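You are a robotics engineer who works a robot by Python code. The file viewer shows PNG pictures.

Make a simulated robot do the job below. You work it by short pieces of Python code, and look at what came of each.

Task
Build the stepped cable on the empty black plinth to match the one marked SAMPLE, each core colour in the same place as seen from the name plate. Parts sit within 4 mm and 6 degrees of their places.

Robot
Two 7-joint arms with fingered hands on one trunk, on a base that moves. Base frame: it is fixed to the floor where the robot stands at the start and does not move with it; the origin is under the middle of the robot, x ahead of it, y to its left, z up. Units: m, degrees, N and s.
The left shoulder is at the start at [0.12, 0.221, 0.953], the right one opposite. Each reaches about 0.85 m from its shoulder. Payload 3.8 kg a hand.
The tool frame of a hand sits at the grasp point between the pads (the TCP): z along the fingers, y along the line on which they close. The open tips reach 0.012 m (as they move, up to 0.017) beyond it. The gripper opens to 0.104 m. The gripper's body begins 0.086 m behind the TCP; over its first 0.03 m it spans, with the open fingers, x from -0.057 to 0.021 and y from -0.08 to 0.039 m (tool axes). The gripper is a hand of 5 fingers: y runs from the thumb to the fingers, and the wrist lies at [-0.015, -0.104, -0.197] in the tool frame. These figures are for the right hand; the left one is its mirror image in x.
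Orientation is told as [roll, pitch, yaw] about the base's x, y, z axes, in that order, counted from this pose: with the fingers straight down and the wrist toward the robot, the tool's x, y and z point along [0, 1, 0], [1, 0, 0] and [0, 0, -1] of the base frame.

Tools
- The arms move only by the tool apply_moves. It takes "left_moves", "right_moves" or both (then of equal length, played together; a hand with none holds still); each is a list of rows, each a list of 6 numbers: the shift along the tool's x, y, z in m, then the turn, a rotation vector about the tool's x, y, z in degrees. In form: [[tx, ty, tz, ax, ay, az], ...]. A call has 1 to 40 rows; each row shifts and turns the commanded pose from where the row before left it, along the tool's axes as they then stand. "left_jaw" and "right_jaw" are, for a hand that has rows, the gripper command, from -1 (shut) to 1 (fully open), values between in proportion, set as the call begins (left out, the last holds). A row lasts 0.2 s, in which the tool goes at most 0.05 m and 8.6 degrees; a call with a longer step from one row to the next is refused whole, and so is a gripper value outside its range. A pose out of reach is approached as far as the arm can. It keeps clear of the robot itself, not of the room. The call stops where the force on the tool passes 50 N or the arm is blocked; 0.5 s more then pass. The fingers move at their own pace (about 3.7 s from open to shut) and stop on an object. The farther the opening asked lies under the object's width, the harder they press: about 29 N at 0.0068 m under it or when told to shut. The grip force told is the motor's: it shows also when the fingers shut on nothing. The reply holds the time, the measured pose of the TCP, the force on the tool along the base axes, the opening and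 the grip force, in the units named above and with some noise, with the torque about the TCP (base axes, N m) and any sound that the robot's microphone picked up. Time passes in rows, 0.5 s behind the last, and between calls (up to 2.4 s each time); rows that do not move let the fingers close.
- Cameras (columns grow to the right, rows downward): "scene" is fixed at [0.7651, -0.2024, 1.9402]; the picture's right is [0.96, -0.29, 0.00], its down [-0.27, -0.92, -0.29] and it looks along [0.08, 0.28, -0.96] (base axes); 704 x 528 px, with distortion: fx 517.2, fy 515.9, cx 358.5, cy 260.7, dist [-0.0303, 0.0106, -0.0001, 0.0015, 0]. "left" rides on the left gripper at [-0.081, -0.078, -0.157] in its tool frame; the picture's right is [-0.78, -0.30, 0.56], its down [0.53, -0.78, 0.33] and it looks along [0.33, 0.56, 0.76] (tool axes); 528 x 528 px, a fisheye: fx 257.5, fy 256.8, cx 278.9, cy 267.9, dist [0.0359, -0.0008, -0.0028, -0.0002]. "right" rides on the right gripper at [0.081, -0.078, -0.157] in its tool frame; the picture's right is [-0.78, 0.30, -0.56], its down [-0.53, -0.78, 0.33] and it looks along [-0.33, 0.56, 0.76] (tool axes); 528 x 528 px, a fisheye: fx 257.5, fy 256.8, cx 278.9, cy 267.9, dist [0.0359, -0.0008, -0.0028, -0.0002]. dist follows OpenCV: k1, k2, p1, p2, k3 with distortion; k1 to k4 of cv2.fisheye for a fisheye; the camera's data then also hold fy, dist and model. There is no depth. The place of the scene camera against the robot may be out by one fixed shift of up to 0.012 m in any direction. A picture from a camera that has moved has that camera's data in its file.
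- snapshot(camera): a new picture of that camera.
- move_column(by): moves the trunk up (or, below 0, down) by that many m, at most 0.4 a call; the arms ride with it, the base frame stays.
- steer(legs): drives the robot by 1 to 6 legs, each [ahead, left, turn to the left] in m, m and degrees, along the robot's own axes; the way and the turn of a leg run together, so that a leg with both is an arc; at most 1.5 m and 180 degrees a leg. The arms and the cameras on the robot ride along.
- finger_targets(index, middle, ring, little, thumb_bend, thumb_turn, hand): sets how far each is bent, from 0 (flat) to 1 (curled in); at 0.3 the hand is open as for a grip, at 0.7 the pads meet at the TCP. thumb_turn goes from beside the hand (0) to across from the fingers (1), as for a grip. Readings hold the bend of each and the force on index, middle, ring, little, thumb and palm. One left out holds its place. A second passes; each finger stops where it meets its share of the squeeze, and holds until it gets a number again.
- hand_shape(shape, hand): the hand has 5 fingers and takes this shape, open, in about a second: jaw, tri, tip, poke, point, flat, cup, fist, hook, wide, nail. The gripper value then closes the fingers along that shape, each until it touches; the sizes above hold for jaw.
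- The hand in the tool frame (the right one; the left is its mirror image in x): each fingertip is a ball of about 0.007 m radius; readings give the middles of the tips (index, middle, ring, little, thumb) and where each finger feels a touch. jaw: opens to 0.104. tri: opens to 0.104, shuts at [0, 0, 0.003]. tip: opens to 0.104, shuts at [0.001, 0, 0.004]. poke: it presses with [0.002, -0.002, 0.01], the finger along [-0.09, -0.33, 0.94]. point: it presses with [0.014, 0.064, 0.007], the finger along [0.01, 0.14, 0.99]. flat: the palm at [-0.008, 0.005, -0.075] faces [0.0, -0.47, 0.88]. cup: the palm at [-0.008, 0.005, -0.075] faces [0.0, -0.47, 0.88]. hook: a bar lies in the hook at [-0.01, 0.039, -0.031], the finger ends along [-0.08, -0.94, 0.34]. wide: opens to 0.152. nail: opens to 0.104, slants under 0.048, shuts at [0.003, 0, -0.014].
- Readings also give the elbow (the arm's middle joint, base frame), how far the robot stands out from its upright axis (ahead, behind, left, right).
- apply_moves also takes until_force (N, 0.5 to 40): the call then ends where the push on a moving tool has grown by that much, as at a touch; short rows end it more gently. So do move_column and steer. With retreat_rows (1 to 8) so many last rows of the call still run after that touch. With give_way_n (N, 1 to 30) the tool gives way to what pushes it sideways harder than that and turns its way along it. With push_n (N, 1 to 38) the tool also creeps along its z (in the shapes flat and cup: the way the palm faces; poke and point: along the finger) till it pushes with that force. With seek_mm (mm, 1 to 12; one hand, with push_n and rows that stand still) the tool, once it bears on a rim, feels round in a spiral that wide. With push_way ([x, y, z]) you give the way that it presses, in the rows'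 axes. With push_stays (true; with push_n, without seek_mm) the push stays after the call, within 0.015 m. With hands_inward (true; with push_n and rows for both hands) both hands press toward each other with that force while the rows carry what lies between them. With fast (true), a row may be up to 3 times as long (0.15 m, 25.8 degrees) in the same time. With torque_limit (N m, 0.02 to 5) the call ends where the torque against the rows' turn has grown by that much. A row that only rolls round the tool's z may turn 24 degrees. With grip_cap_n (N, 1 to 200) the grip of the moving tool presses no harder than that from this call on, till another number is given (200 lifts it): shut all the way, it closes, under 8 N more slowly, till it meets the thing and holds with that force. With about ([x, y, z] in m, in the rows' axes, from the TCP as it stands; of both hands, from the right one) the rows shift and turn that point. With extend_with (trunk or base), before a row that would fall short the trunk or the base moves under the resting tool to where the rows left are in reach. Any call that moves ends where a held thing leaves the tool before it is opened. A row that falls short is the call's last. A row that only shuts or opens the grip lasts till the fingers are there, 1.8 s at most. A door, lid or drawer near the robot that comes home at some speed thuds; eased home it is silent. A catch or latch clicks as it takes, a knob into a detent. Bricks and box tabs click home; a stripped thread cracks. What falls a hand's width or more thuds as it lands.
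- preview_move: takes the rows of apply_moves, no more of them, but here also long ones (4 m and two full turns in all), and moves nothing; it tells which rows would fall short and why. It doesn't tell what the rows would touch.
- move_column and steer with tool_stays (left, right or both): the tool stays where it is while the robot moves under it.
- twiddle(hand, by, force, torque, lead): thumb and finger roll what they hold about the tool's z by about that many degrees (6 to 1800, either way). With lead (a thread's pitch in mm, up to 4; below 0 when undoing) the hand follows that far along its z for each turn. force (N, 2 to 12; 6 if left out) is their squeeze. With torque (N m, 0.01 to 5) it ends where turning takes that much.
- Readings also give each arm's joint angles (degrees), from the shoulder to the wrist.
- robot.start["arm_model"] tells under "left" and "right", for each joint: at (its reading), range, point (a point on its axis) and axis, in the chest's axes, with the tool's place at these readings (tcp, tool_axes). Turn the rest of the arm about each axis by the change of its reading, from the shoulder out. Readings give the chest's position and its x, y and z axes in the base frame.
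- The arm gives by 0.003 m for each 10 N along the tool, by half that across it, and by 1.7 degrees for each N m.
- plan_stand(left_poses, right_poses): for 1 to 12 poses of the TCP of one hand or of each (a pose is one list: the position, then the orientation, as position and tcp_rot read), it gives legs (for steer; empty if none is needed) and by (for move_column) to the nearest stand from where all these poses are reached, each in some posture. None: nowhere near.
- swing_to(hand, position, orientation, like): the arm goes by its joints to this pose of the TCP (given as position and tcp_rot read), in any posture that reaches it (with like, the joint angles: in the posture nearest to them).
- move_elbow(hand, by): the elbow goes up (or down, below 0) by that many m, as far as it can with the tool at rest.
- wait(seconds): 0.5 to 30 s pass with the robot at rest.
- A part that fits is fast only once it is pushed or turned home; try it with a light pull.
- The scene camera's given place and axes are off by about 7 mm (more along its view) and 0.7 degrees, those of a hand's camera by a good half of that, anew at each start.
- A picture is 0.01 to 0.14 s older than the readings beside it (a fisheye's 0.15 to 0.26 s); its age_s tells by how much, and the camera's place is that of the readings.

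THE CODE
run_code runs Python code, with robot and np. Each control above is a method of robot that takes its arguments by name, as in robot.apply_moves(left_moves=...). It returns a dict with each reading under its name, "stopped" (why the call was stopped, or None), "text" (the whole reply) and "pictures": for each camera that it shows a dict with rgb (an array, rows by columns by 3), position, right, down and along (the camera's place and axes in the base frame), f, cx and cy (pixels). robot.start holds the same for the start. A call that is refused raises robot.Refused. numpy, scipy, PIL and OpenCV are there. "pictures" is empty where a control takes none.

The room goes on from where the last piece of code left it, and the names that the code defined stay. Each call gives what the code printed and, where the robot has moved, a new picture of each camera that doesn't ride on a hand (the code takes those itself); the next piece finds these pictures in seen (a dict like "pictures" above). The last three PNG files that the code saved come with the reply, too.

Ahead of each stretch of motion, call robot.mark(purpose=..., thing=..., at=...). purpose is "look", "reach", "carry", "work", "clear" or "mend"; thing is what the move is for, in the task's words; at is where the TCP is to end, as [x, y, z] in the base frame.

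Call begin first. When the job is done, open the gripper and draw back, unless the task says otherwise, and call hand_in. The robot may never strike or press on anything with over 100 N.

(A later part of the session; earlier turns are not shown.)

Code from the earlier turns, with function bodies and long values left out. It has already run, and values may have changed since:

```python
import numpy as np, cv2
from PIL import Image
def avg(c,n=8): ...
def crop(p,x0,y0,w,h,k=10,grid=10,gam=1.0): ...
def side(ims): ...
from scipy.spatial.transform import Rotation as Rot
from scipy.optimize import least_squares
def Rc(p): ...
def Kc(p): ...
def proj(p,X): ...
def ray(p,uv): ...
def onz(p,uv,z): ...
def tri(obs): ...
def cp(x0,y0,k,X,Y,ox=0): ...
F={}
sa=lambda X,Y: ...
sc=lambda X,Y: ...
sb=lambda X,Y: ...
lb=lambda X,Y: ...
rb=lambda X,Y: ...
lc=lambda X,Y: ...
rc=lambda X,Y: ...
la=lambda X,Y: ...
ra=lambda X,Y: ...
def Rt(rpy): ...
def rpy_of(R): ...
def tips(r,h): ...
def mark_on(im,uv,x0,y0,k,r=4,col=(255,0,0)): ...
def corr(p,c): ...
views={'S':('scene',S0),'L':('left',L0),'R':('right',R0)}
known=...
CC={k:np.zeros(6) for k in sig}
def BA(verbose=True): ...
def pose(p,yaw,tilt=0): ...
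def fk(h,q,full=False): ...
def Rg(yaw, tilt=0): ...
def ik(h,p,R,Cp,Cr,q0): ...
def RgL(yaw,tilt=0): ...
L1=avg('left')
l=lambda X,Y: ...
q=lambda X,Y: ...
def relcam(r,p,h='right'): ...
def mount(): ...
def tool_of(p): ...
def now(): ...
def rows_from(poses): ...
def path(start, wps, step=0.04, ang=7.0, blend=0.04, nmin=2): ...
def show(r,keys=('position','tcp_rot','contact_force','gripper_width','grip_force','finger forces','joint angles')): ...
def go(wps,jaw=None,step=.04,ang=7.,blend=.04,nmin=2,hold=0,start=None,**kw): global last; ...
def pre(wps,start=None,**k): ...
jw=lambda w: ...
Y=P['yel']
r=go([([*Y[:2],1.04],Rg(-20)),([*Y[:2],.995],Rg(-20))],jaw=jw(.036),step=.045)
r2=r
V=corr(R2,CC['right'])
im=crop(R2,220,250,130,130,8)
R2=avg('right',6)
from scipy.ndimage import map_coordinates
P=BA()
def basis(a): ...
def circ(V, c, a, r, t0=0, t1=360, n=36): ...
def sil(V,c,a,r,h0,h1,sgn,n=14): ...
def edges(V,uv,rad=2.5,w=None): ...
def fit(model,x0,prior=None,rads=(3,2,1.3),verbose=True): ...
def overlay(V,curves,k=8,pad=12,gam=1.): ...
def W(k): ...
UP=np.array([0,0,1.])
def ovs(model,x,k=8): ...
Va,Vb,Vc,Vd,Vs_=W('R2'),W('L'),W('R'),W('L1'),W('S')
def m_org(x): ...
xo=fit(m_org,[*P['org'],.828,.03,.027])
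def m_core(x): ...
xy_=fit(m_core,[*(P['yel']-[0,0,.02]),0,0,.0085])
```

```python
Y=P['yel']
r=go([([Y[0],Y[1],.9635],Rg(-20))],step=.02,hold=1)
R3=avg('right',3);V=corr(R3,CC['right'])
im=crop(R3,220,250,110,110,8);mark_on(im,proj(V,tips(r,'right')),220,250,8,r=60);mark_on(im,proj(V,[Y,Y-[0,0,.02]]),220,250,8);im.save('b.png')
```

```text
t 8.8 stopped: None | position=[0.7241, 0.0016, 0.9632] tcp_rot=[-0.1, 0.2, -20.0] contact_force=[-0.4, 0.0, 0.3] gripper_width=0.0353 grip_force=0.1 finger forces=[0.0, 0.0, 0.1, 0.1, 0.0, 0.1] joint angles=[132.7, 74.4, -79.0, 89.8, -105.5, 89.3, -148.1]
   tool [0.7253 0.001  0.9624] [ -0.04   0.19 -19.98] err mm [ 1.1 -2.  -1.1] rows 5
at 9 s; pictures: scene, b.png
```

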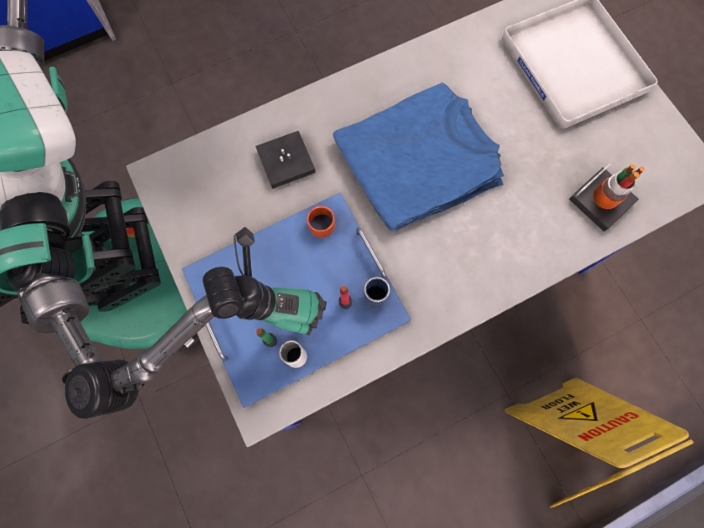

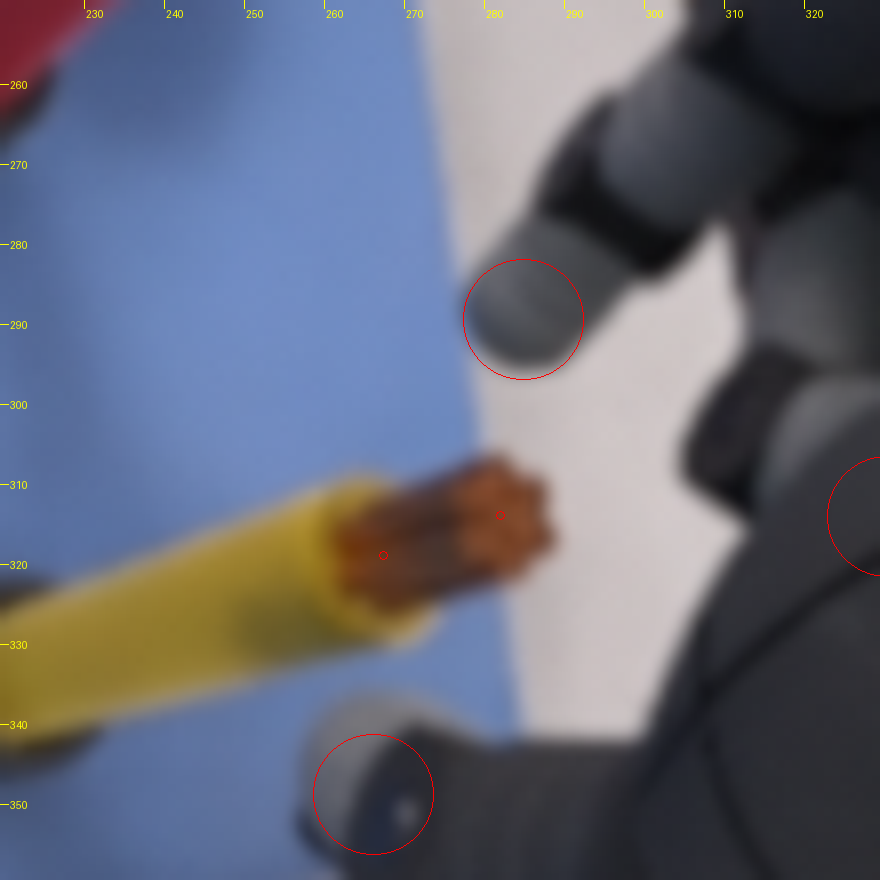

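```python
CMD=(np.array([Y[0],Y[1],.9635])+[.0012,-.002,-.0013],now()[1])
def mv(wps,**k):
    global CMD
    r=go(wps,start=CMD,**k)
    CMD=(np.array(wps[-1][0],float),wps[-1][1]) if not r['stopped'] else now()
    return r
views['R3']=('right',R3);F['yel']['R3']=cp(220,250,8,503,518)
r=mv([([Y[0],Y[1],.963],Rg(-20))],jaw=-1,hold=5,grip_cap_n=15)
print(r['text'])
def tipsV(p,r): a,b=tool_of(p);return a+np.array(r['right_fingertips'])@b.T
R4=avg('right',3);V=corr(R4,CC['right'])
im=crop(R4,190,270,130,100,8);mark_on(im,proj(V,tipsV(R4,r)),190,270,8,r=60);mark_on(im,proj(V,[Y,Y-[0,0,.02]]),190,270,8);im.save('b.png')
```

```text
t 10.7 stopped: None | position=[0.7233, 0.0048, 0.9639] tcp_rot=[0.1, -0.2, -20.0] contact_force=[0.1, -0.8, 0.1] gripper_width=0.0073 grip_force=15.2 finger forces=[13.8, 0.1, 0.0, 0.0, 13.4, 0.0] joint angles=[132.7, 74.7, -78.9, 90.8, -105.7, 89.1, -147.6]
   tool [0.7241 0.0045 0.9632] [  0.03  -0.31 -19.91] err mm [-0.1  1.5  0.2] rows 7
clock: 10.7
left_position: [0.5367, 0.745, 1.1051]
left_tcp_rot: [0.1, 0.2, -0.1]
left_contact_force: [-0.3, 0.2, 0.0]
left_mean force: [0.18, 0.1, -0.14]
left_ft_torque: [0.03, -0.01, 0.0]
left_gripper_width: 0.1036
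left_grip_force: 0.1
left_shape: jaw
left_bend: [0.3, 0.3, 0.3, 0.3, 0.3, 0.97]
left_finger forces: [0.1, 0.0, 0.0, 0.0, 0.0, 0.0]
left_fingertips: [[-0.0056, 0.0582, 0.003], [0.0111, 0.0592, 0.0043], [0.0279, 0.0598, 0.0], [0.0434, 0.058, -0.0194], [-0.0001, -0.0582, 0.0016]]
left_joint angles: [154.2, 69.0, -66.4, 110.2, 101.7, -115.1, 44.2]
left_elbow: [0.3359, 0.947, 1.0467]
right_position: [0.7233, 0.0048, 0.9639]
right_tcp_rot: [0.1, -0.2, -20.0]
right_contact_force: [0.1, -0.8, 0.1]
right_mean force: [0.27, -0.1, -0.04]
right_ft_torque: [0.0, -0.01, -0.02]
right_gripper_width: 0.0073
right_grip_force: 15.2
right_shape: tip
right_bend: [0.69, 0.96, 0.98, 0.99, 0.66, 1.0]
right_finger forces: [13.8, 0.1, 0.0, 0.0, 13.4, 0.0]
right_fingertips: [[0.0011, 0.008, 0.0041], [-0.0084, -0.0027, -0.0518], [-0.025, -0.0074, -0.0597], [-0.0366, -0.0085, -0.0663], [0.0004, -0.0123, 0.0018]]
right_touch: [[-0.0001, 0.0034, 0.0036], -, -, -, [-0.0015, -0.0068, 0.0027]]
right_joint angles: [132.7, 74.7, -78.9, 90.8, -105.7, 89.1, -147.6]
right_elbow: [0.341, -0.0353, 0.9917]
right joints allow a turn about the tool's z of: [100.0, -20.0]
trunk travel left (down, up): [-0.062, 0.394]
robot x, y, heading: [0.1218, 0.4628, 0.1]
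stands out: [0.642, 0.366, 0.556, 0.556]
chest position: [0.2088, 0.4612, 0.9687]
chest axes: [[0.9202, 0.0002, -0.3914], [-0.0001, 1.0, 0.0001], [0.3914, -0.0001, 0.9202]]
at 11 s; pictures: scene, b.png
```

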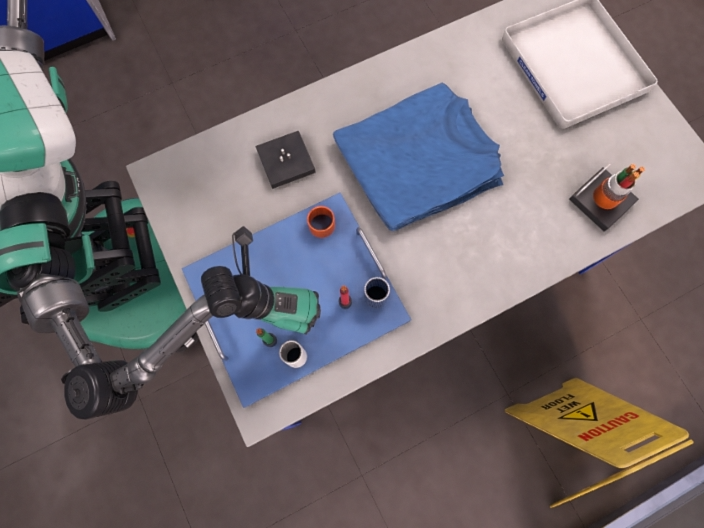

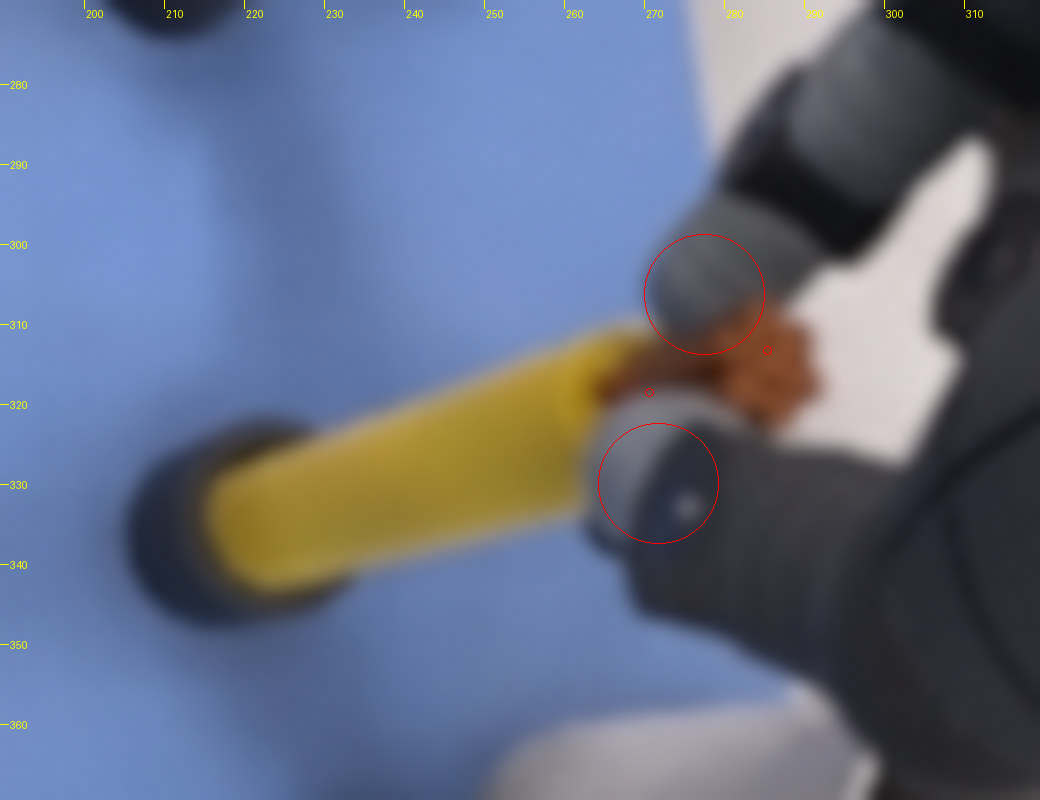

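```python
B=P['pinB']
robot.mark(purpose='carry',thing='yellow core',at=[float(B[0]),float(B[1]),0.977])
r=mv([([Y[0],Y[1],1.04],Rg(-20)),([B[0]+.001,B[1],1.028],Rg(-15))],step=.035,blend=.04,hold=3)
print(r['right_fingertips'],r['right_touch'],r['right_mean force'])
R5=avg('right',4);L5=avg('left',4);S5=avg('scene',4);r5=r
V=corr(R5,CC['right'])
im=crop(R5,150,270,170,130,7,gam=.8);mark_on(im,proj(V,[P[k] for k in P if k[:2] in('pi','pl')]),150,270,7);im.save('a.png')
side([crop(L5,410,55,84,125,8,gam=.8),crop(S5,245,100,80,100,8,gam=.8)]).save('b.png')
```

```text
t 14.7 stopped: None | position=[0.7909, 0.3886, 1.0276] tcp_rot=[0.1, -0.2, -15.2] contact_force=[-0.3, 0.4, -1.0] gripper_width=0.0073 grip_force=14.9 finger forces=[13.7, 0.0, 0.0, 0.1, 13.7, 0.0] joint angles=[139.8, 19.3, -81.5, 69.7, -106.3, 98.7, -118.6]
   tool [0.7919 0.3884 1.0275] [  0.07  -0.16 -15.28] err mm [ 1.1  0.3 -0.5] rows 19
[[0.0011, 0.008, 0.0041], [-0.0075, -0.0022, -0.0587], [-0.0255, -0.0051, -0.0652], [-0.0373, -0.0063, -0.0714], [0.0004, -0.0123, 0.0018]] [[0.0006, 0.0037, 0.0039], None, None, None, [-0.0012, -0.0069, 0.0022]] [0.12, 0.09, -1.14]
at 15 s; pictures: scene, a.png, b.png
```

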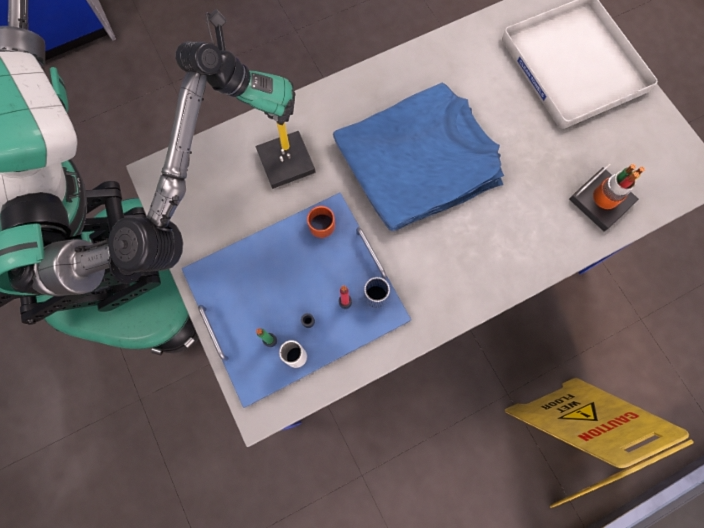

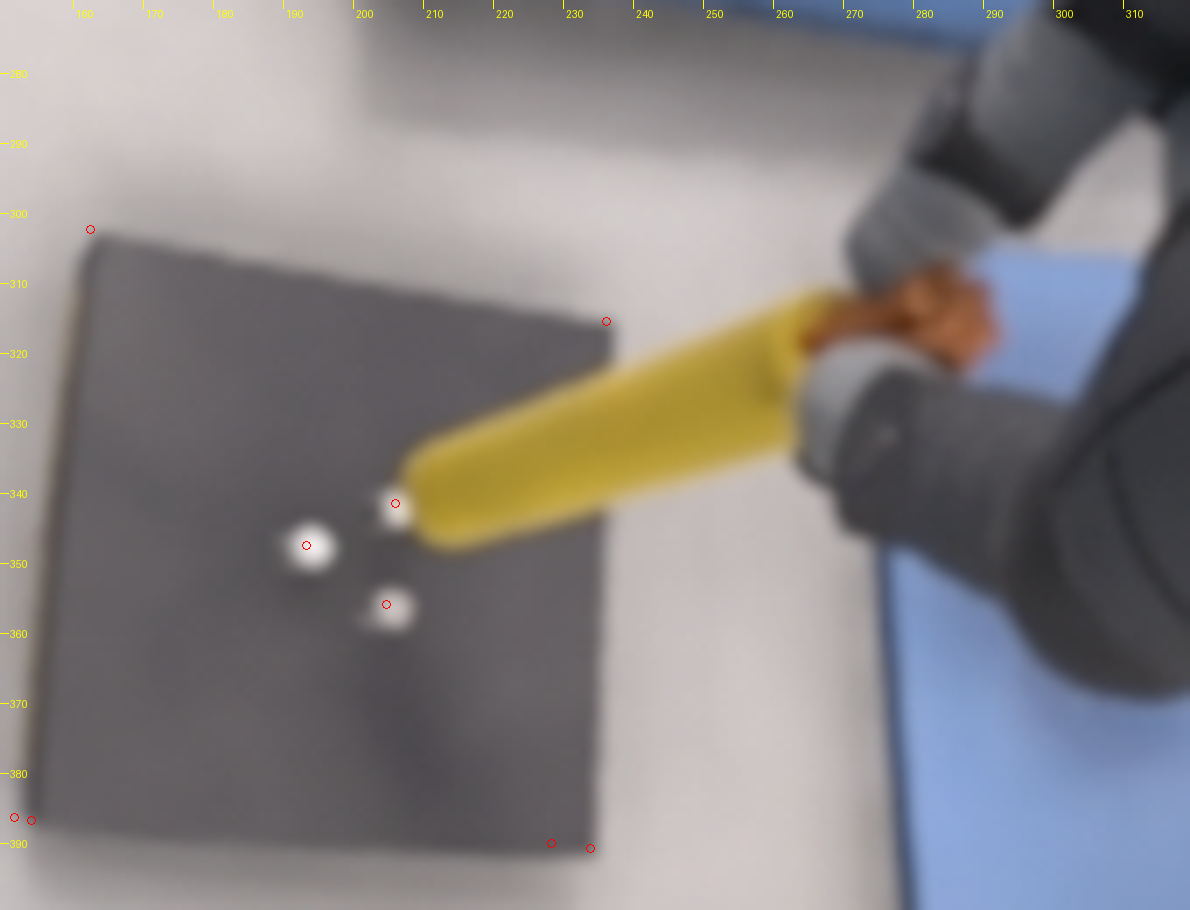

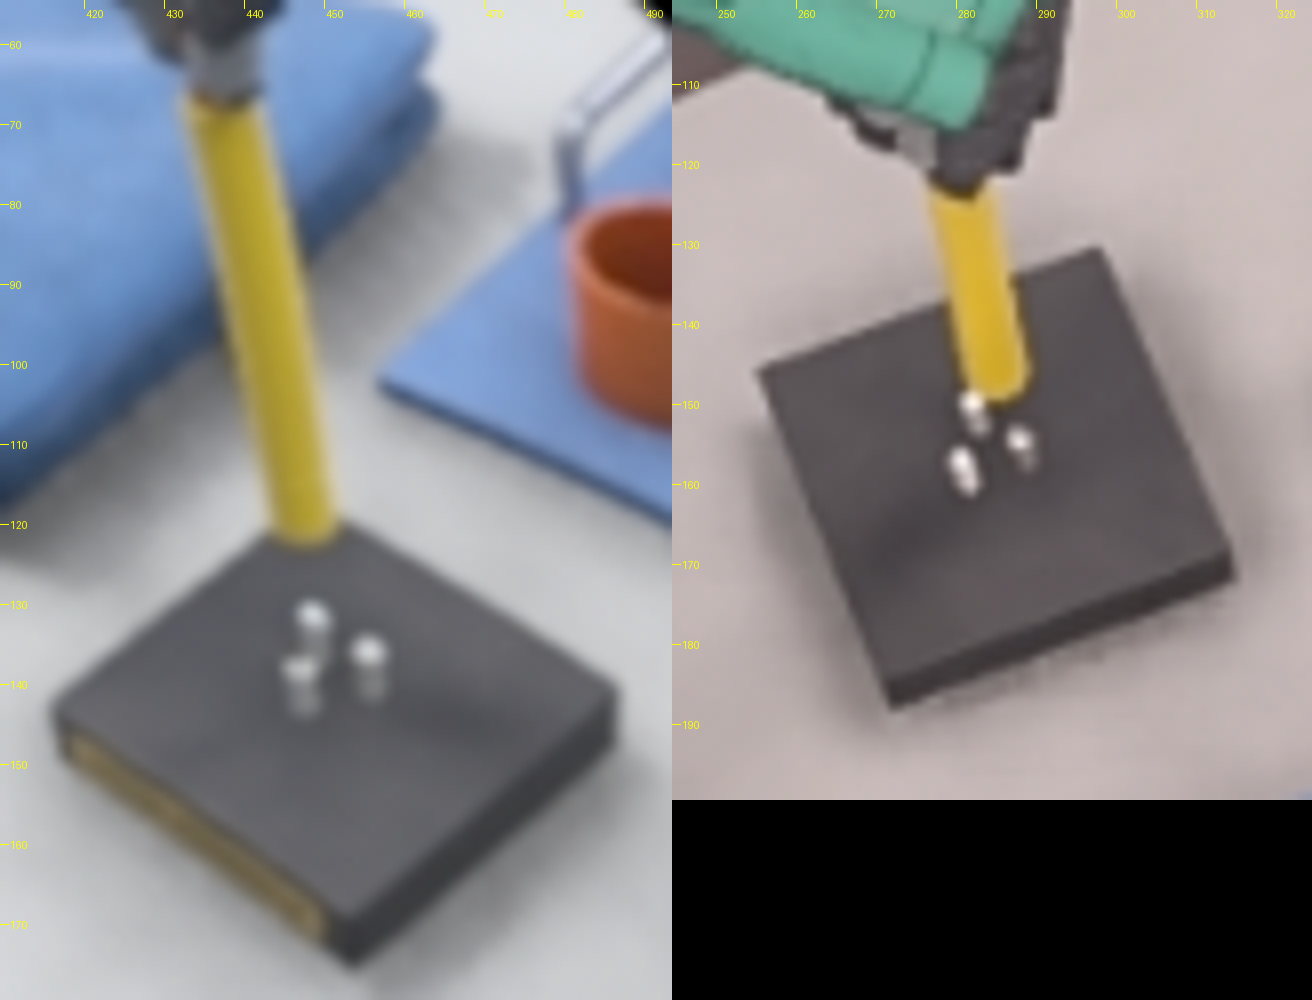

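```python
def blob(p,uv,rad=3.2):
    g=p['rgb'].astype(float).min(2);uv=np.array(uv,float)
    for _ in range(6):
        s=np.arange(-rad,rad+.01,.25);X,Yy=np.meshgrid(s,s);m=np.hypot(X,Yy)<=rad
        I=map_coordinates(g,[uv[1]+Yy,uv[0]+X],order=3);lo=np.percentile(I[m],5);w=np.clip(I-(lo+.6*(I[m].max()-lo)),0,None)*m
        uv=uv+np.array([(w*X).sum(),(w*Yy).sum()])/w.sum()
    return uv
def pl_edges(V,x,n=16):
    cx,cy,zt,yaw,hs,th=x;R=Rot.from_euler('z',yaw).as_matrix();o=[]
    for k in range(4):
        Q=R@Rot.from_euler('z',90*k,degrees=True).as_matrix();nrm=Q[:,0];c=np.array([cx,cy,zt])+nrm*hs
        if (V['position']-c)@nrm>0:c=c-[0,0,th]
        o.append((V,c+np.outer(np.linspace(-.047,.047,n),Q[:,1]),(1,1,1)))
    return o
Vs=[W(k) for k in ('S','R','L1','R1')]
xp=fit(lambda x:sum([pl_edges(V,x) for V in Vs],[]),[.78,.393,.843,.097,.054,.021])
print(np.degrees(xp[3]),np.mean([P[k] for k in('pinA','pinB','pinC')],0))
for k in('pinA','pinB','pinC'):
    X,e=tri([(V,blob(V,proj(V,P[k])[0])) for V in Vs]);d=X[:2]-xp[:2];print(k,X,np.hypot(*d),np.degrees(np.arctan2(d[1],d[0])),e)
def reg(p,c,verbose=True):
    V=corr(p,CC[c]);f=lambda x:corr(V,x)
    x=fit(lambda x:pl_edges(f(x),xp,24),np.zeros(6),prior=lambda x:x/np.r_[[.001]*3,[.003]*3]*.3,rads=(2.5,1.5),verbose=verbose)
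    return f(x)
VR,VL,VS=reg(R5,'right'),reg(L5,'left'),reg(S5,'scene')
for V in (VR,VL,VS):print([np.round(blob(V,proj(V,P[k])[0])-proj(V,P[k])[0],2) for k in('pinA','pinB','pinC')])
```

```text
fit [0.7802 0.3929 0.8419 0.0914 0.0552 0.0196] med res 0.1 n 256
5.239229193291082 [0.7798 0.3929 0.8592]
pinA [0.7788 0.4032 0.8587] 0.010321010523167137 97.87917497309674 [array([-0.1,  0.2]), array([-0.1, -0.1]), array([-0.5, -0.1]), array([0.2, 0.3])]
pinB [0.7897 0.3879 0.859 ] 0.010692880252472175 -27.99064741738272 [array([ 0.1, -0.1]), array([-0., -0.]), array([-0. ,  0.1]), array([0.1, 0.2])]
pinC [0.7712 0.3865 0.8586] 0.011112331647786359 -144.46443995498046 [array([-0.3, -0.4]), array([0.3, 0.2]), array([-0. ,  0.1]), array([0.2, 0.1])]
fit [-0.0011 -0.0015 -0.0003 -0.0001 -0.0015 -0.0031] med res 0.18 n 97
fit [ 0.0002  0.0002  0.     -0.0005 -0.0022  0.0038] med res 0.09 n 100
fit [ 0.0001 -0.0001 -0.0002 -0.0002 -0.0001  0.0003] med res 0.1 n 99
[array([-0.16, -0.64]), array([-0.97, -0.07]), array([-0.05, -0.16])]
[array([0.28, 0.21]), array([ 0.02, -0.16]), array([ 0.26, -0.08])]
[array([0.2 , 0.09]), array([-0.2 ,  0.46]), array([0.45, 0.89])]
at 15 s; pictures: none, as the robot has not moved
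```

```python
ZP=xp[2]
PIN={k:np.r_[xp[:2]+.0107*np.array([np.cos(xp[3]+np.radians(a)),np.sin(xp[3]+np.radians(a))]),ZP+.018] for k,a in dict(A=90,C=210,B=330).items()}
WC=dict(yel=(1,1,-2),red=(2,-1,-1),grn=(-1,2,-1))
def core_model(Vl,col,hi=(.10,.10,.085)):
    def m(x):
        o=[];b=x[:3];a=np.r_[x[3:5],1]
        for i,V in enumerate(Vl):
            rr=x[5+i]
            o+=[(V,sil(V,b,a,rr,.004,hi[i],s,24),WC[col]) for s in (1,-1)]+[(V,circ(V,b,a,rr,-70,70,12),WC[col])]
        return o
    return m
tp,tR=tool_of(R5)
m=core_model([VR,VL,VS],'yel')
xc=fit(m,[tp[0]-.002,tp[1],tp[2]-.134,0,0,.0084,.0084,.0084]);ovs(m,xc,7).save('a.png')
print('bottom - pin',(xc[:3]-PIN['B'])*1000,'tilt',np.degrees(xc[3:5]),'in tool',tR.T@(xc[:3]-tp))
for Vl in ([VR,VL],[VR,VS]):
    x=fit(core_model(Vl,'yel',(.1,.085)),xc[:7],verbose=False);print((x[:3]-PIN['B'])*1000,np.degrees(x[3:5]))
```

```text
fit [ 0.7879  0.3909  0.8949  0.029  -0.0162  0.0084  0.0085  0.0083] med res 0.37 n 178
bottom - pin [-2.0661  2.3886 34.9854] tilt [ 1.6634 -0.9295] in tool [ 0.0012 -0.0049  0.1326]
[-0.9656  1.5277 33.0819] [ 2.8775 -3.2585]
[-1.8367  2.7463 34.8018] [0.8347 0.8031]
at 15 s; pictures: a.png
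```

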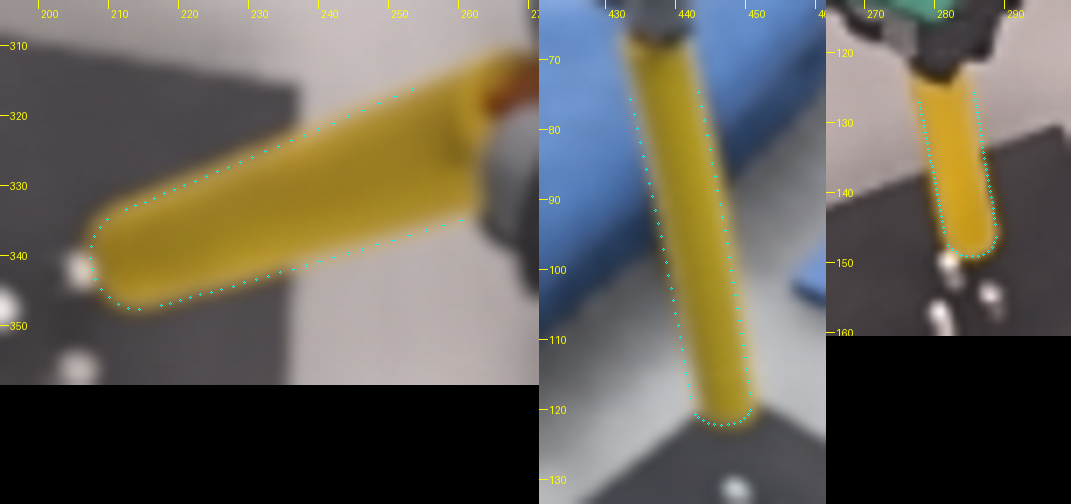

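```python
print(L1['position'],L5['position'],L1['along'],L5['along'])
def aim(b,a,target,k=1.):
    # new commanded pose that brings point b to the target and axis a upright
    a=np.r_[a,1.];a/=np.linalg.norm(a);Q=Rot.from_rotvec(k*np.cross(a,UP)).as_matrix()
    return (np.array(target)+Q@(CMD[0]-b),Q@CMD[1])
r=mv([aim(xc[:3],[.02,0],PIN['B']+[0,0,.008])],step=.015,hold=2)
def look3(n=4,verbose=False):
    global RR,LL,SS,VR,VL,VS
    RR=avg('right',n);LL=avg('left',n);SS=avg('scene',n)
    VR,VL,VS=reg(RR,'right',verbose),reg(LL,'left',verbose),reg(SS,'scene',verbose)
look3(verbose=True)
m=core_model([VR,VL,VS],'yel')
xc=fit(m,[*(PIN['B']+[0,0,.008]),0,0,.0084,.0084,.0084]);ovs(m,xc,8).save('a.png')
tp,tR=tool_of(RR)
print('bottom - pin',(xc[:3]-PIN['B'])*1000,'tilt',np.degrees(xc[3:5]),'in tool',tR.T@(xc[:3]-tp))
for Vl in ([VR,VL],[VR,VS],[VL,VS]):
    x=fit(core_model(Vl,'yel',(.1,.085)),xc[:7],verbose=False);print((x[:3]-PIN['B'])*1000,np.degrees(x[3:5]))
print(r['right_mean force'])
```

```text
[0.4588 0.6638 1.261 ] [0.459  0.6633 1.2615] [ 0.5532  0.3338 -0.7633] [ 0.5546  0.3346 -0.7618]
t 16.1 stopped: None | position=[0.7906, 0.3856, 1.0022] tcp_rot=[0.3, -1.4, -15.2] contact_force=[0.0, -0.2, -1.0] gripper_width=0.0073 grip_force=15.2 finger forces=[13.8, 0.1, 0.0, 0.0, 13.6, 0.0] joint angles=[137.5, 22.5, -82.4, 76.3, -107.9, 96.7, -115.0]
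   tool [0.791  0.3863 1.0011] [  0.32  -1.36 -15.22] err mm [0.8 0.6 0.1] rows 6
fit [-0.0015 -0.0021  0.0005 -0.0003 -0.0001 -0.0016] med res 0.18 n 101
fit [ 0.0001  0.0004 -0.0002 -0.0008 -0.0018  0.0031] med res 0.09 n 100
fit [ 0.0001 -0.     -0.0003 -0.0002 -0.      0.0003] med res 0.09 n 100
fit [ 0.7903  0.3891  0.8677  0.0104 -0.0174  0.0087  0.0082  0.0085] med res 0.25 n 180
bottom - pin [0.3831 0.6045 7.8094] tilt [ 0.597  -0.9944] in tool [ 0.0018 -0.0045  0.1334]
[0.5677 0.5238 7.5728] [ 2.096  -3.2205]
[0.3999 0.5833 7.0206] [0.1461 0.4234]
[0.216  0.0186 8.0352] [ 0.1522 -0.7293]
[-0.23, 0.09, -0.88]
at 16 s; pictures: scene, a.png
```

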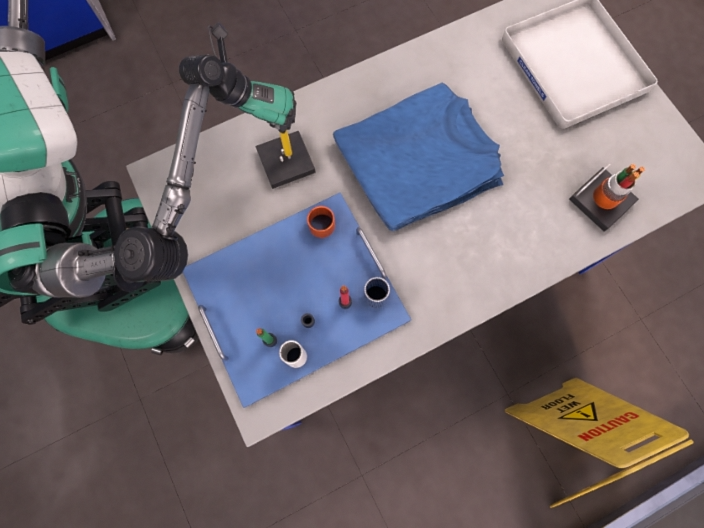

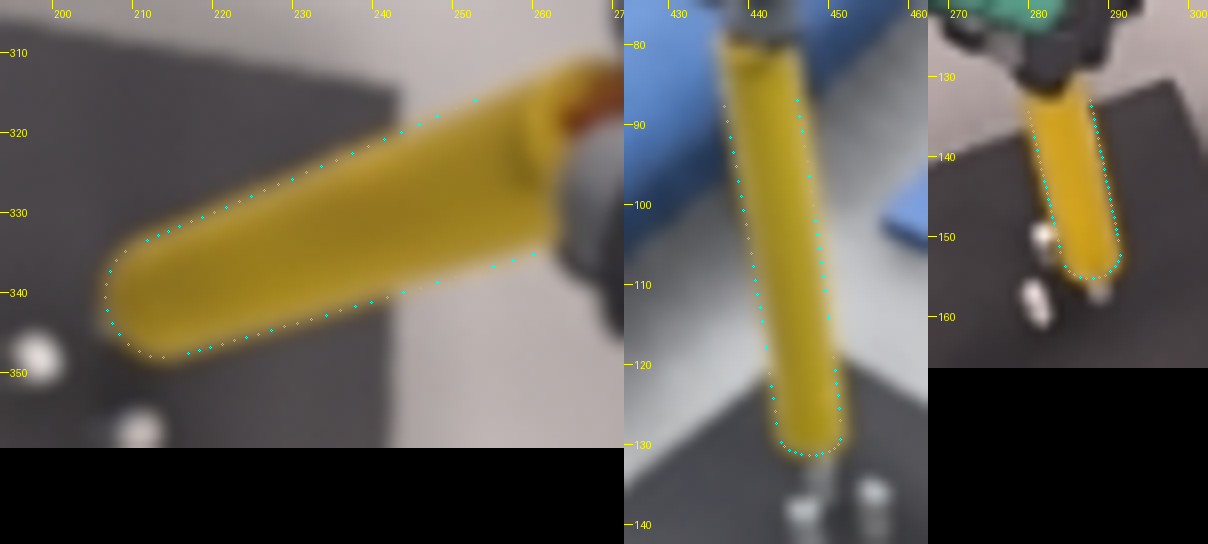

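```python
zseat=tp[2]-(xc[2]-ZP);print('seat z',zseat)
r=mv([(CMD[0]+[-.0003,-.0005,-.006],CMD[1]),(np.r_[CMD[0][:2]+[-.0003,-.0005],zseat-.002],CMD[1])],step=.005,blend=.002,until_force=4)
print(r['right_fingertips'],r['right_touch'],[l for l in r['text'].split('\n') if not l.startswith(('left','right','chest'))])
look3()
side([crop(RR,170,280,140,100,6),crop(LL,410,70,84,110,7,gam=.8)]).save('a.png')
```

```text
seat z 0.9753050655608938
t 18.3 stopped: stopped in row 8 (right hand): the force on the tool changed by as much as was asked; the commanded pose now lies on the row's line, as far along as the tool got | position=[0.7893, 0.3865, 0.979] tcp_rot=[0.3, -1.4, -15.2] contact_force=[0.5, -0.3, 0.0] gripper_width=0.0063 grip_force=15.3 finger forces=[13.6, 0.1, 0.0, 0.0, 13.2, 0.1] joint angles=[135.6, 24.0, -83.2, 79.9, -108.8, 95.6, -112.7]
   tool [0.7897 0.3869 0.9799] [  0.22  -1.38 -15.2 ] err mm [-0.1  1.6  6.6] rows 8
[[0.0011, 0.008, 0.0041], [-0.0075, -0.0022, -0.0587], [-0.0258, -0.0042, -0.065], [-0.0373, -0.0063, -0.0714], [0.0006, -0.0121, 0.0019]] [[-0.0003, 0.004, 0.0042], None, None, None, [-0.0013, -0.0067, 0.0034]] ['clock: 18.3', 'trunk travel left (down, up): [-0.061, 0.395]', 'robot x, y, heading: [0.1218, 0.4628, 0.1]', 'stands out: [0.706, 0.366, 0.556, 0.383]', "stopped in row 8 (right hand): the force on the tool changed by as much as was asked; the commanded pose now lies on the row's line, as far along as the tool got"]
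at 18 s; pictures: scene, a.png
```

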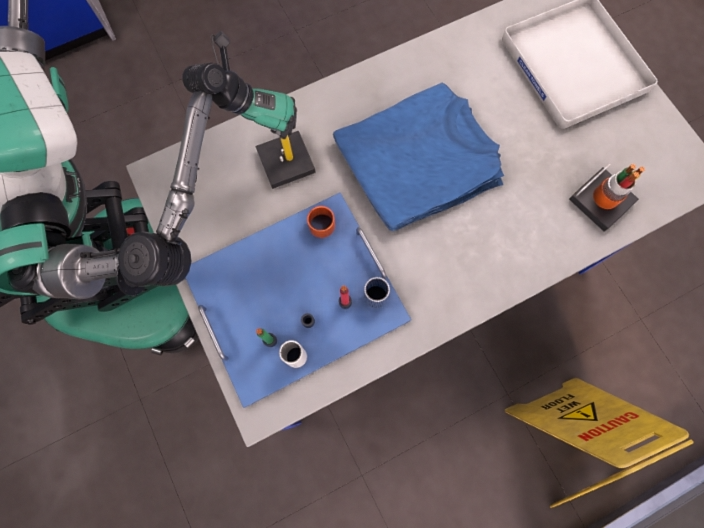

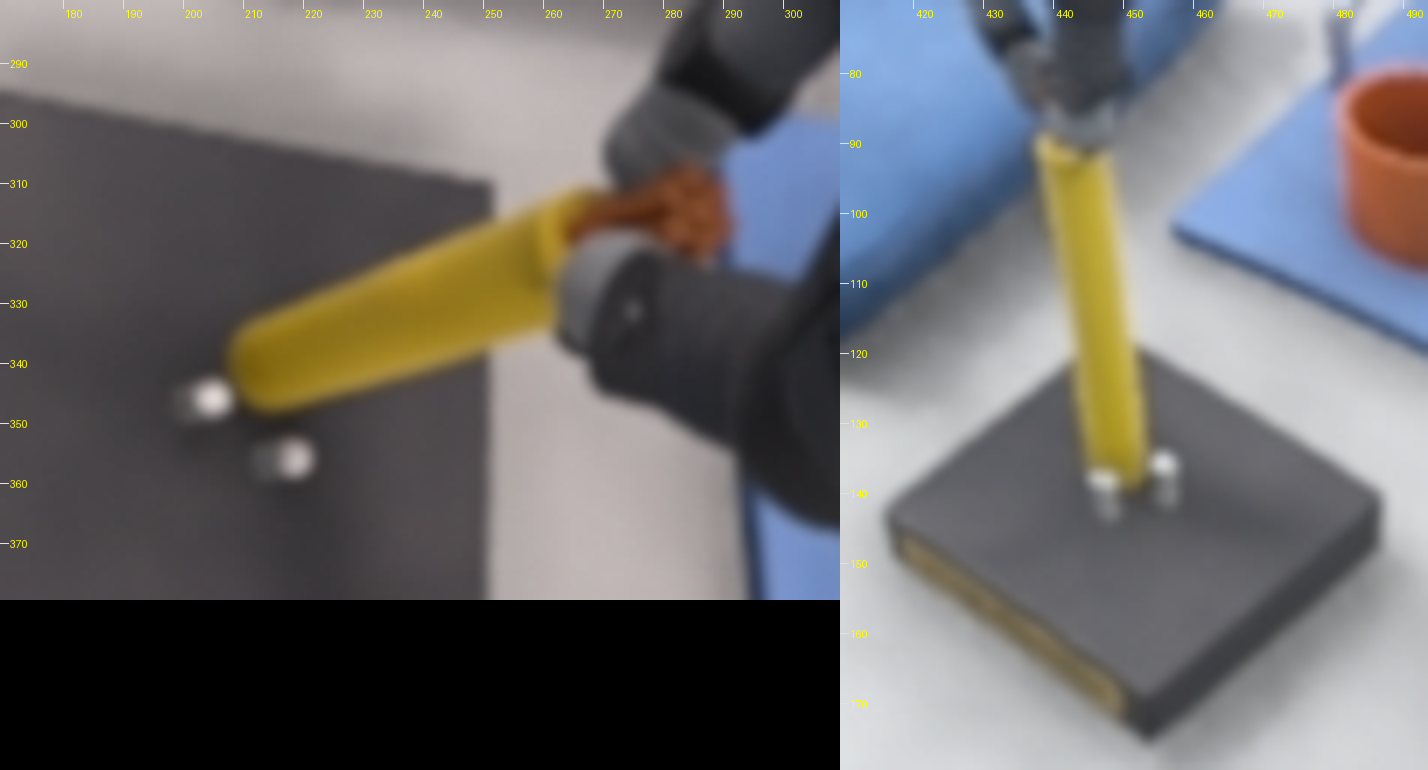

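```python
look3()
m=core_model([VR,VL,VS],'yel')
xc=fit(m,[*(PIN['B']-[0,0,.016]),0,0,.0084,.0084,.0084]);ovs(m,xc,10).save('a.png')
tp,tR=tool_of(RR)
print('bottom - pin',(xc[:3]-PIN['B'])*1000,'tilt',np.degrees(xc[3:5]),'in tool',tR.T@(xc[:3]-tp))
side([crop(SS,272,140,30,30,20,gam=.7),crop(LL,435,125,30,30,20,gam=.7)]).save('b.png')
```

```text
fit [ 0.7902  0.3886  0.8456  0.0047 -0.0038  0.0087  0.0084  0.0084] med res 0.18 n 173
bottom - pin [  0.2256   0.1498 -14.3226] tilt [ 0.2677 -0.2156] in tool [ 0.0013 -0.0032  0.1343]
at 18 s; pictures: a.png, b.png
```

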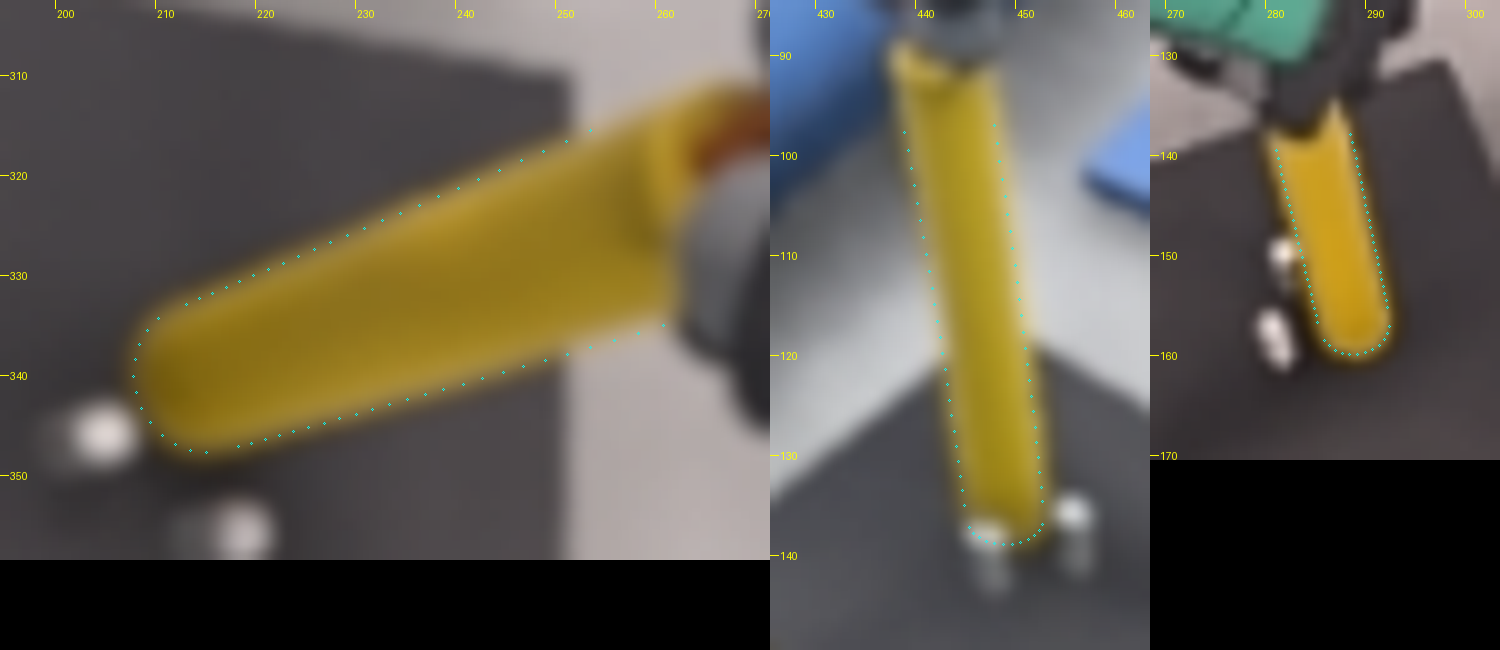

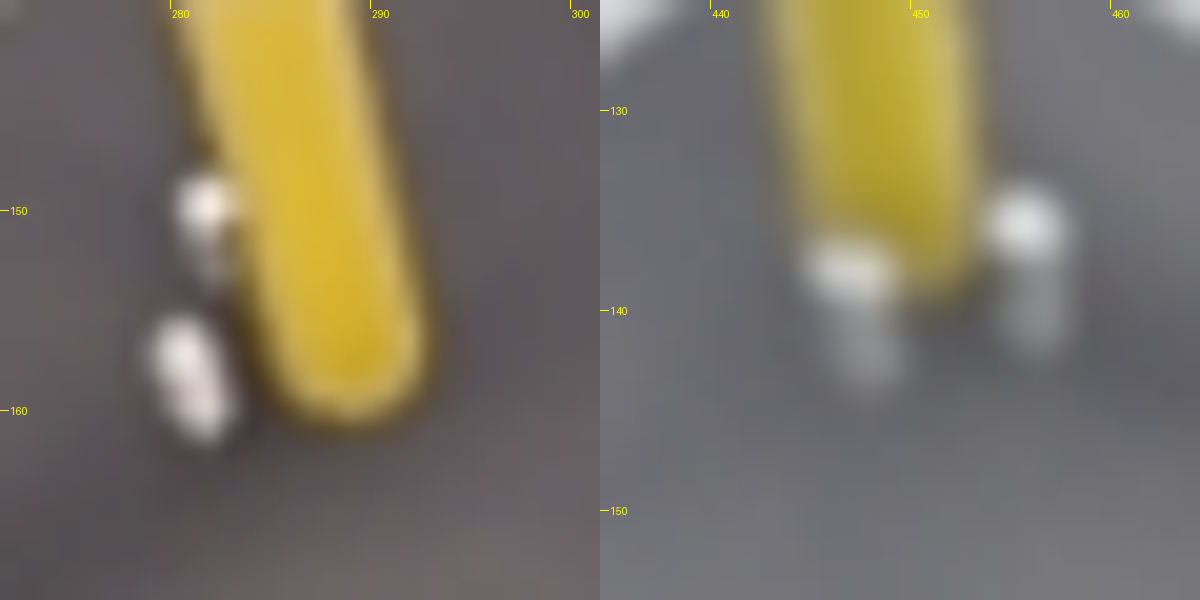

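```python
robot.mark(purpose='work',thing='yellow core',at=[float(v) for v in tp])
r=robot.apply_moves(right_moves=[[0]*6]*4,push_n=6);show(r)
print(r['right_mean force'],r['right_fingertips'],[l for l in r['text'].split('\n') if not l.startswith(('left','right','chest'))])
look3()
m=core_model([VR,VL,VS],'yel')
xc=fit(m,[*(PIN['B']-[0,0,.016]),0,0,.0084,.0084,.0084]);ovs(m,xc,10).save('a.png')
tp,tR=tool_of(RR)
print(tp,'bottom - pin',(xc[:3]-PIN['B'])*1000,'tilt',np.degrees(xc[3:5]),'in tool',tR.T@(xc[:3]-tp))
```

```text
t 19.3 stopped: None | position=[0.788, 0.3866, 0.9794] tcp_rot=[0.4, -1.5, -15.2] contact_force=[0.0, 0.6, 4.4] gripper_width=0.0064 grip_force=15.2 finger forces=[14.1, 0.1, 0.1, 0.0, 13.8, 0.1] joint angles=[135.5, 24.2, -83.2, 80.1, -108.9, 95.5, -112.6]
[-0.08, -0.11, 3.01] [[0.0011, 0.008, 0.0041], [-0.0075, -0.0022, -0.0587], [-0.0258, -0.0042, -0.065], [-0.0373, -0.0063, -0.0714], [0.0006, -0.0121, 0.0019]] ['clock: 19.3', 'trunk travel left (down, up): [-0.061, 0.395]', 'robot x, y, heading: [0.1218, 0.4628, 0.1]', 'stands out: [0.705, 0.366, 0.556, 0.384]']
fit [ 0.7901  0.3886  0.8455  0.001  -0.0086  0.0087  0.0084  0.0084] med res 0.11 n 173
[0.7894 0.3865 0.9776] bottom - pin [  0.174    0.1083 -14.4228] tilt [ 0.0549 -0.491 ] in tool [ 0.0014 -0.0032  0.1321]
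at 19 s; pictures: scene, a.png
```

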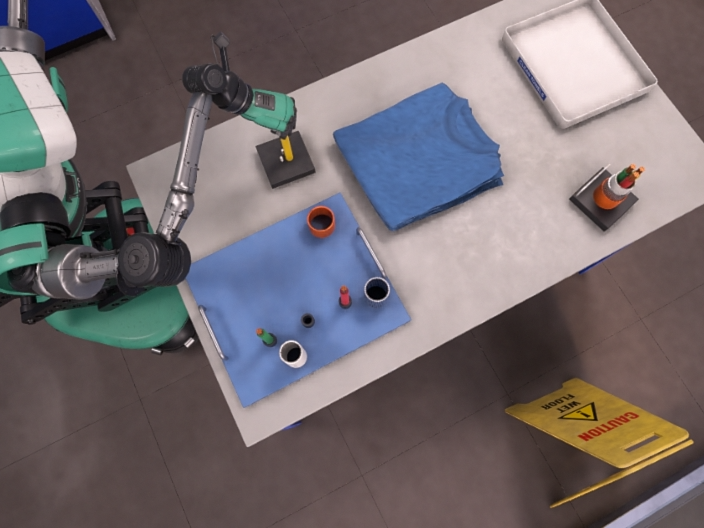

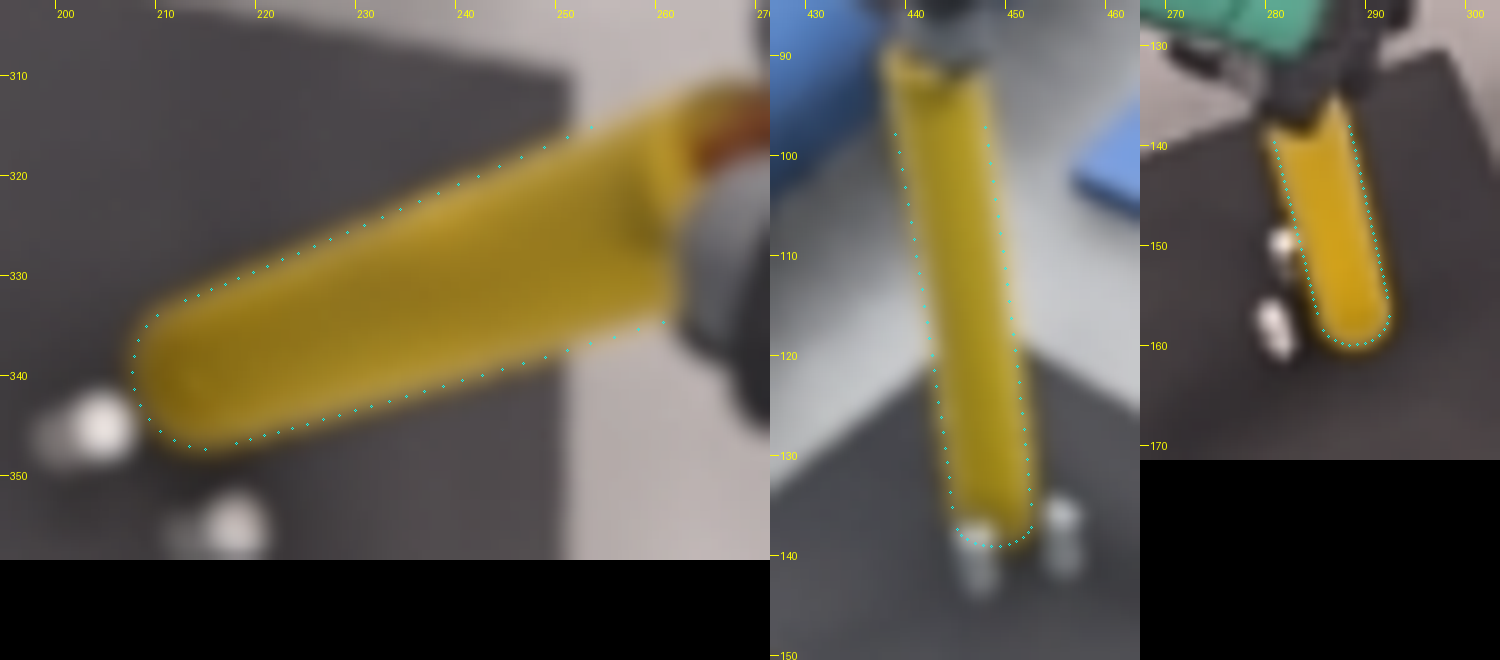

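```python
S9=avg('scene',12);V9=corr(S9,CC['scene'])
def m_s(x):
    e=pl_edges(V9,[x[0],x[1],ZP,x[2],xp[4],xp[5]],30)
    return [(V9,e[0][1][:7],(1,1,1)),(V9,e[0][1][-5:-1],(1,1,1)),e[2],e[3]]
xs=fit(m_s,[1.468,.076,np.radians(24.4)]);a=ovs(m_s,xs,8)
def cblob(p,uv,rad=3.,w=(1,1,-1.5)):
    q=dict(p);g=np.clip(p['rgb'].astype(float)@np.array(w),0,None);q['rgb']=np.dstack([g]*3);return blob(q,uv,rad)
uvs=[sb(803,180),sb(838,270),sb(903,208)]
uv2=[cblob(S9,u,2.8) for u in uvs];print(uvs,uv2)
for U in (uvs,uv2):
    f=lambda h:(proj(V9,[np.r_[xs[:2]+.0107*np.array([np.cos(xs[2]+np.radians(a)),np.sin(xs[2]+np.radians(a))]),ZP+h[0]] for a in (90,210,330)])-np.array(U)).ravel()
    s=least_squares(f,[.14],x_scale=.001);print('sample core height',s.x,s.fun)
# tray level: corners
Va,Vb,Vc,Vd,Ve=W('R2'),W('L'),W('R'),W('L1'),W('R1')
c_NW=onz(V9,(182.5,268.5),.828);c_NE=onz(V9,(340.5,192.5),.828);print(c_NW,c_NE)
ims=[]
for V,c in [(V9,c_NW),(Vb,c_NW),(Vc,c_NW),(Ve,c_NW),(Vd,c_NE),(Ve,c_NE)]:
    u=proj(V,c)[0].astype(int)-10;ims.append(mark_on(crop(V,int(u[0]),int(u[1]),20,20,13,grid=5),proj(V,[c,c-[0,0,.006]]),u[0],u[1],13,r=2))
side(ims).save('b.png');a.save('a.png')
```

```text
fit [1.4677 0.0747 0.4303] med res 0.1 n 70
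[array([632.5   , 165.8636]), array([635.6818, 174.0455]), array([641.5909, 168.4091])] [array([632.5052, 166.1418]), array([636.0798, 174.163 ]), array([641.4936, 168.7791])]
sample core height [0.1425] [0.9694 1.0679 0.9429 0.8429 0.6156 1.1038]
sample core height [0.1423] [0.899  0.8458 0.4786 0.7799 0.6456 0.7894]
[0.4895 0.2005 0.828 ] [0.8816 0.2729 0.828 ]
at 19 s; pictures: b.png, a.png
```

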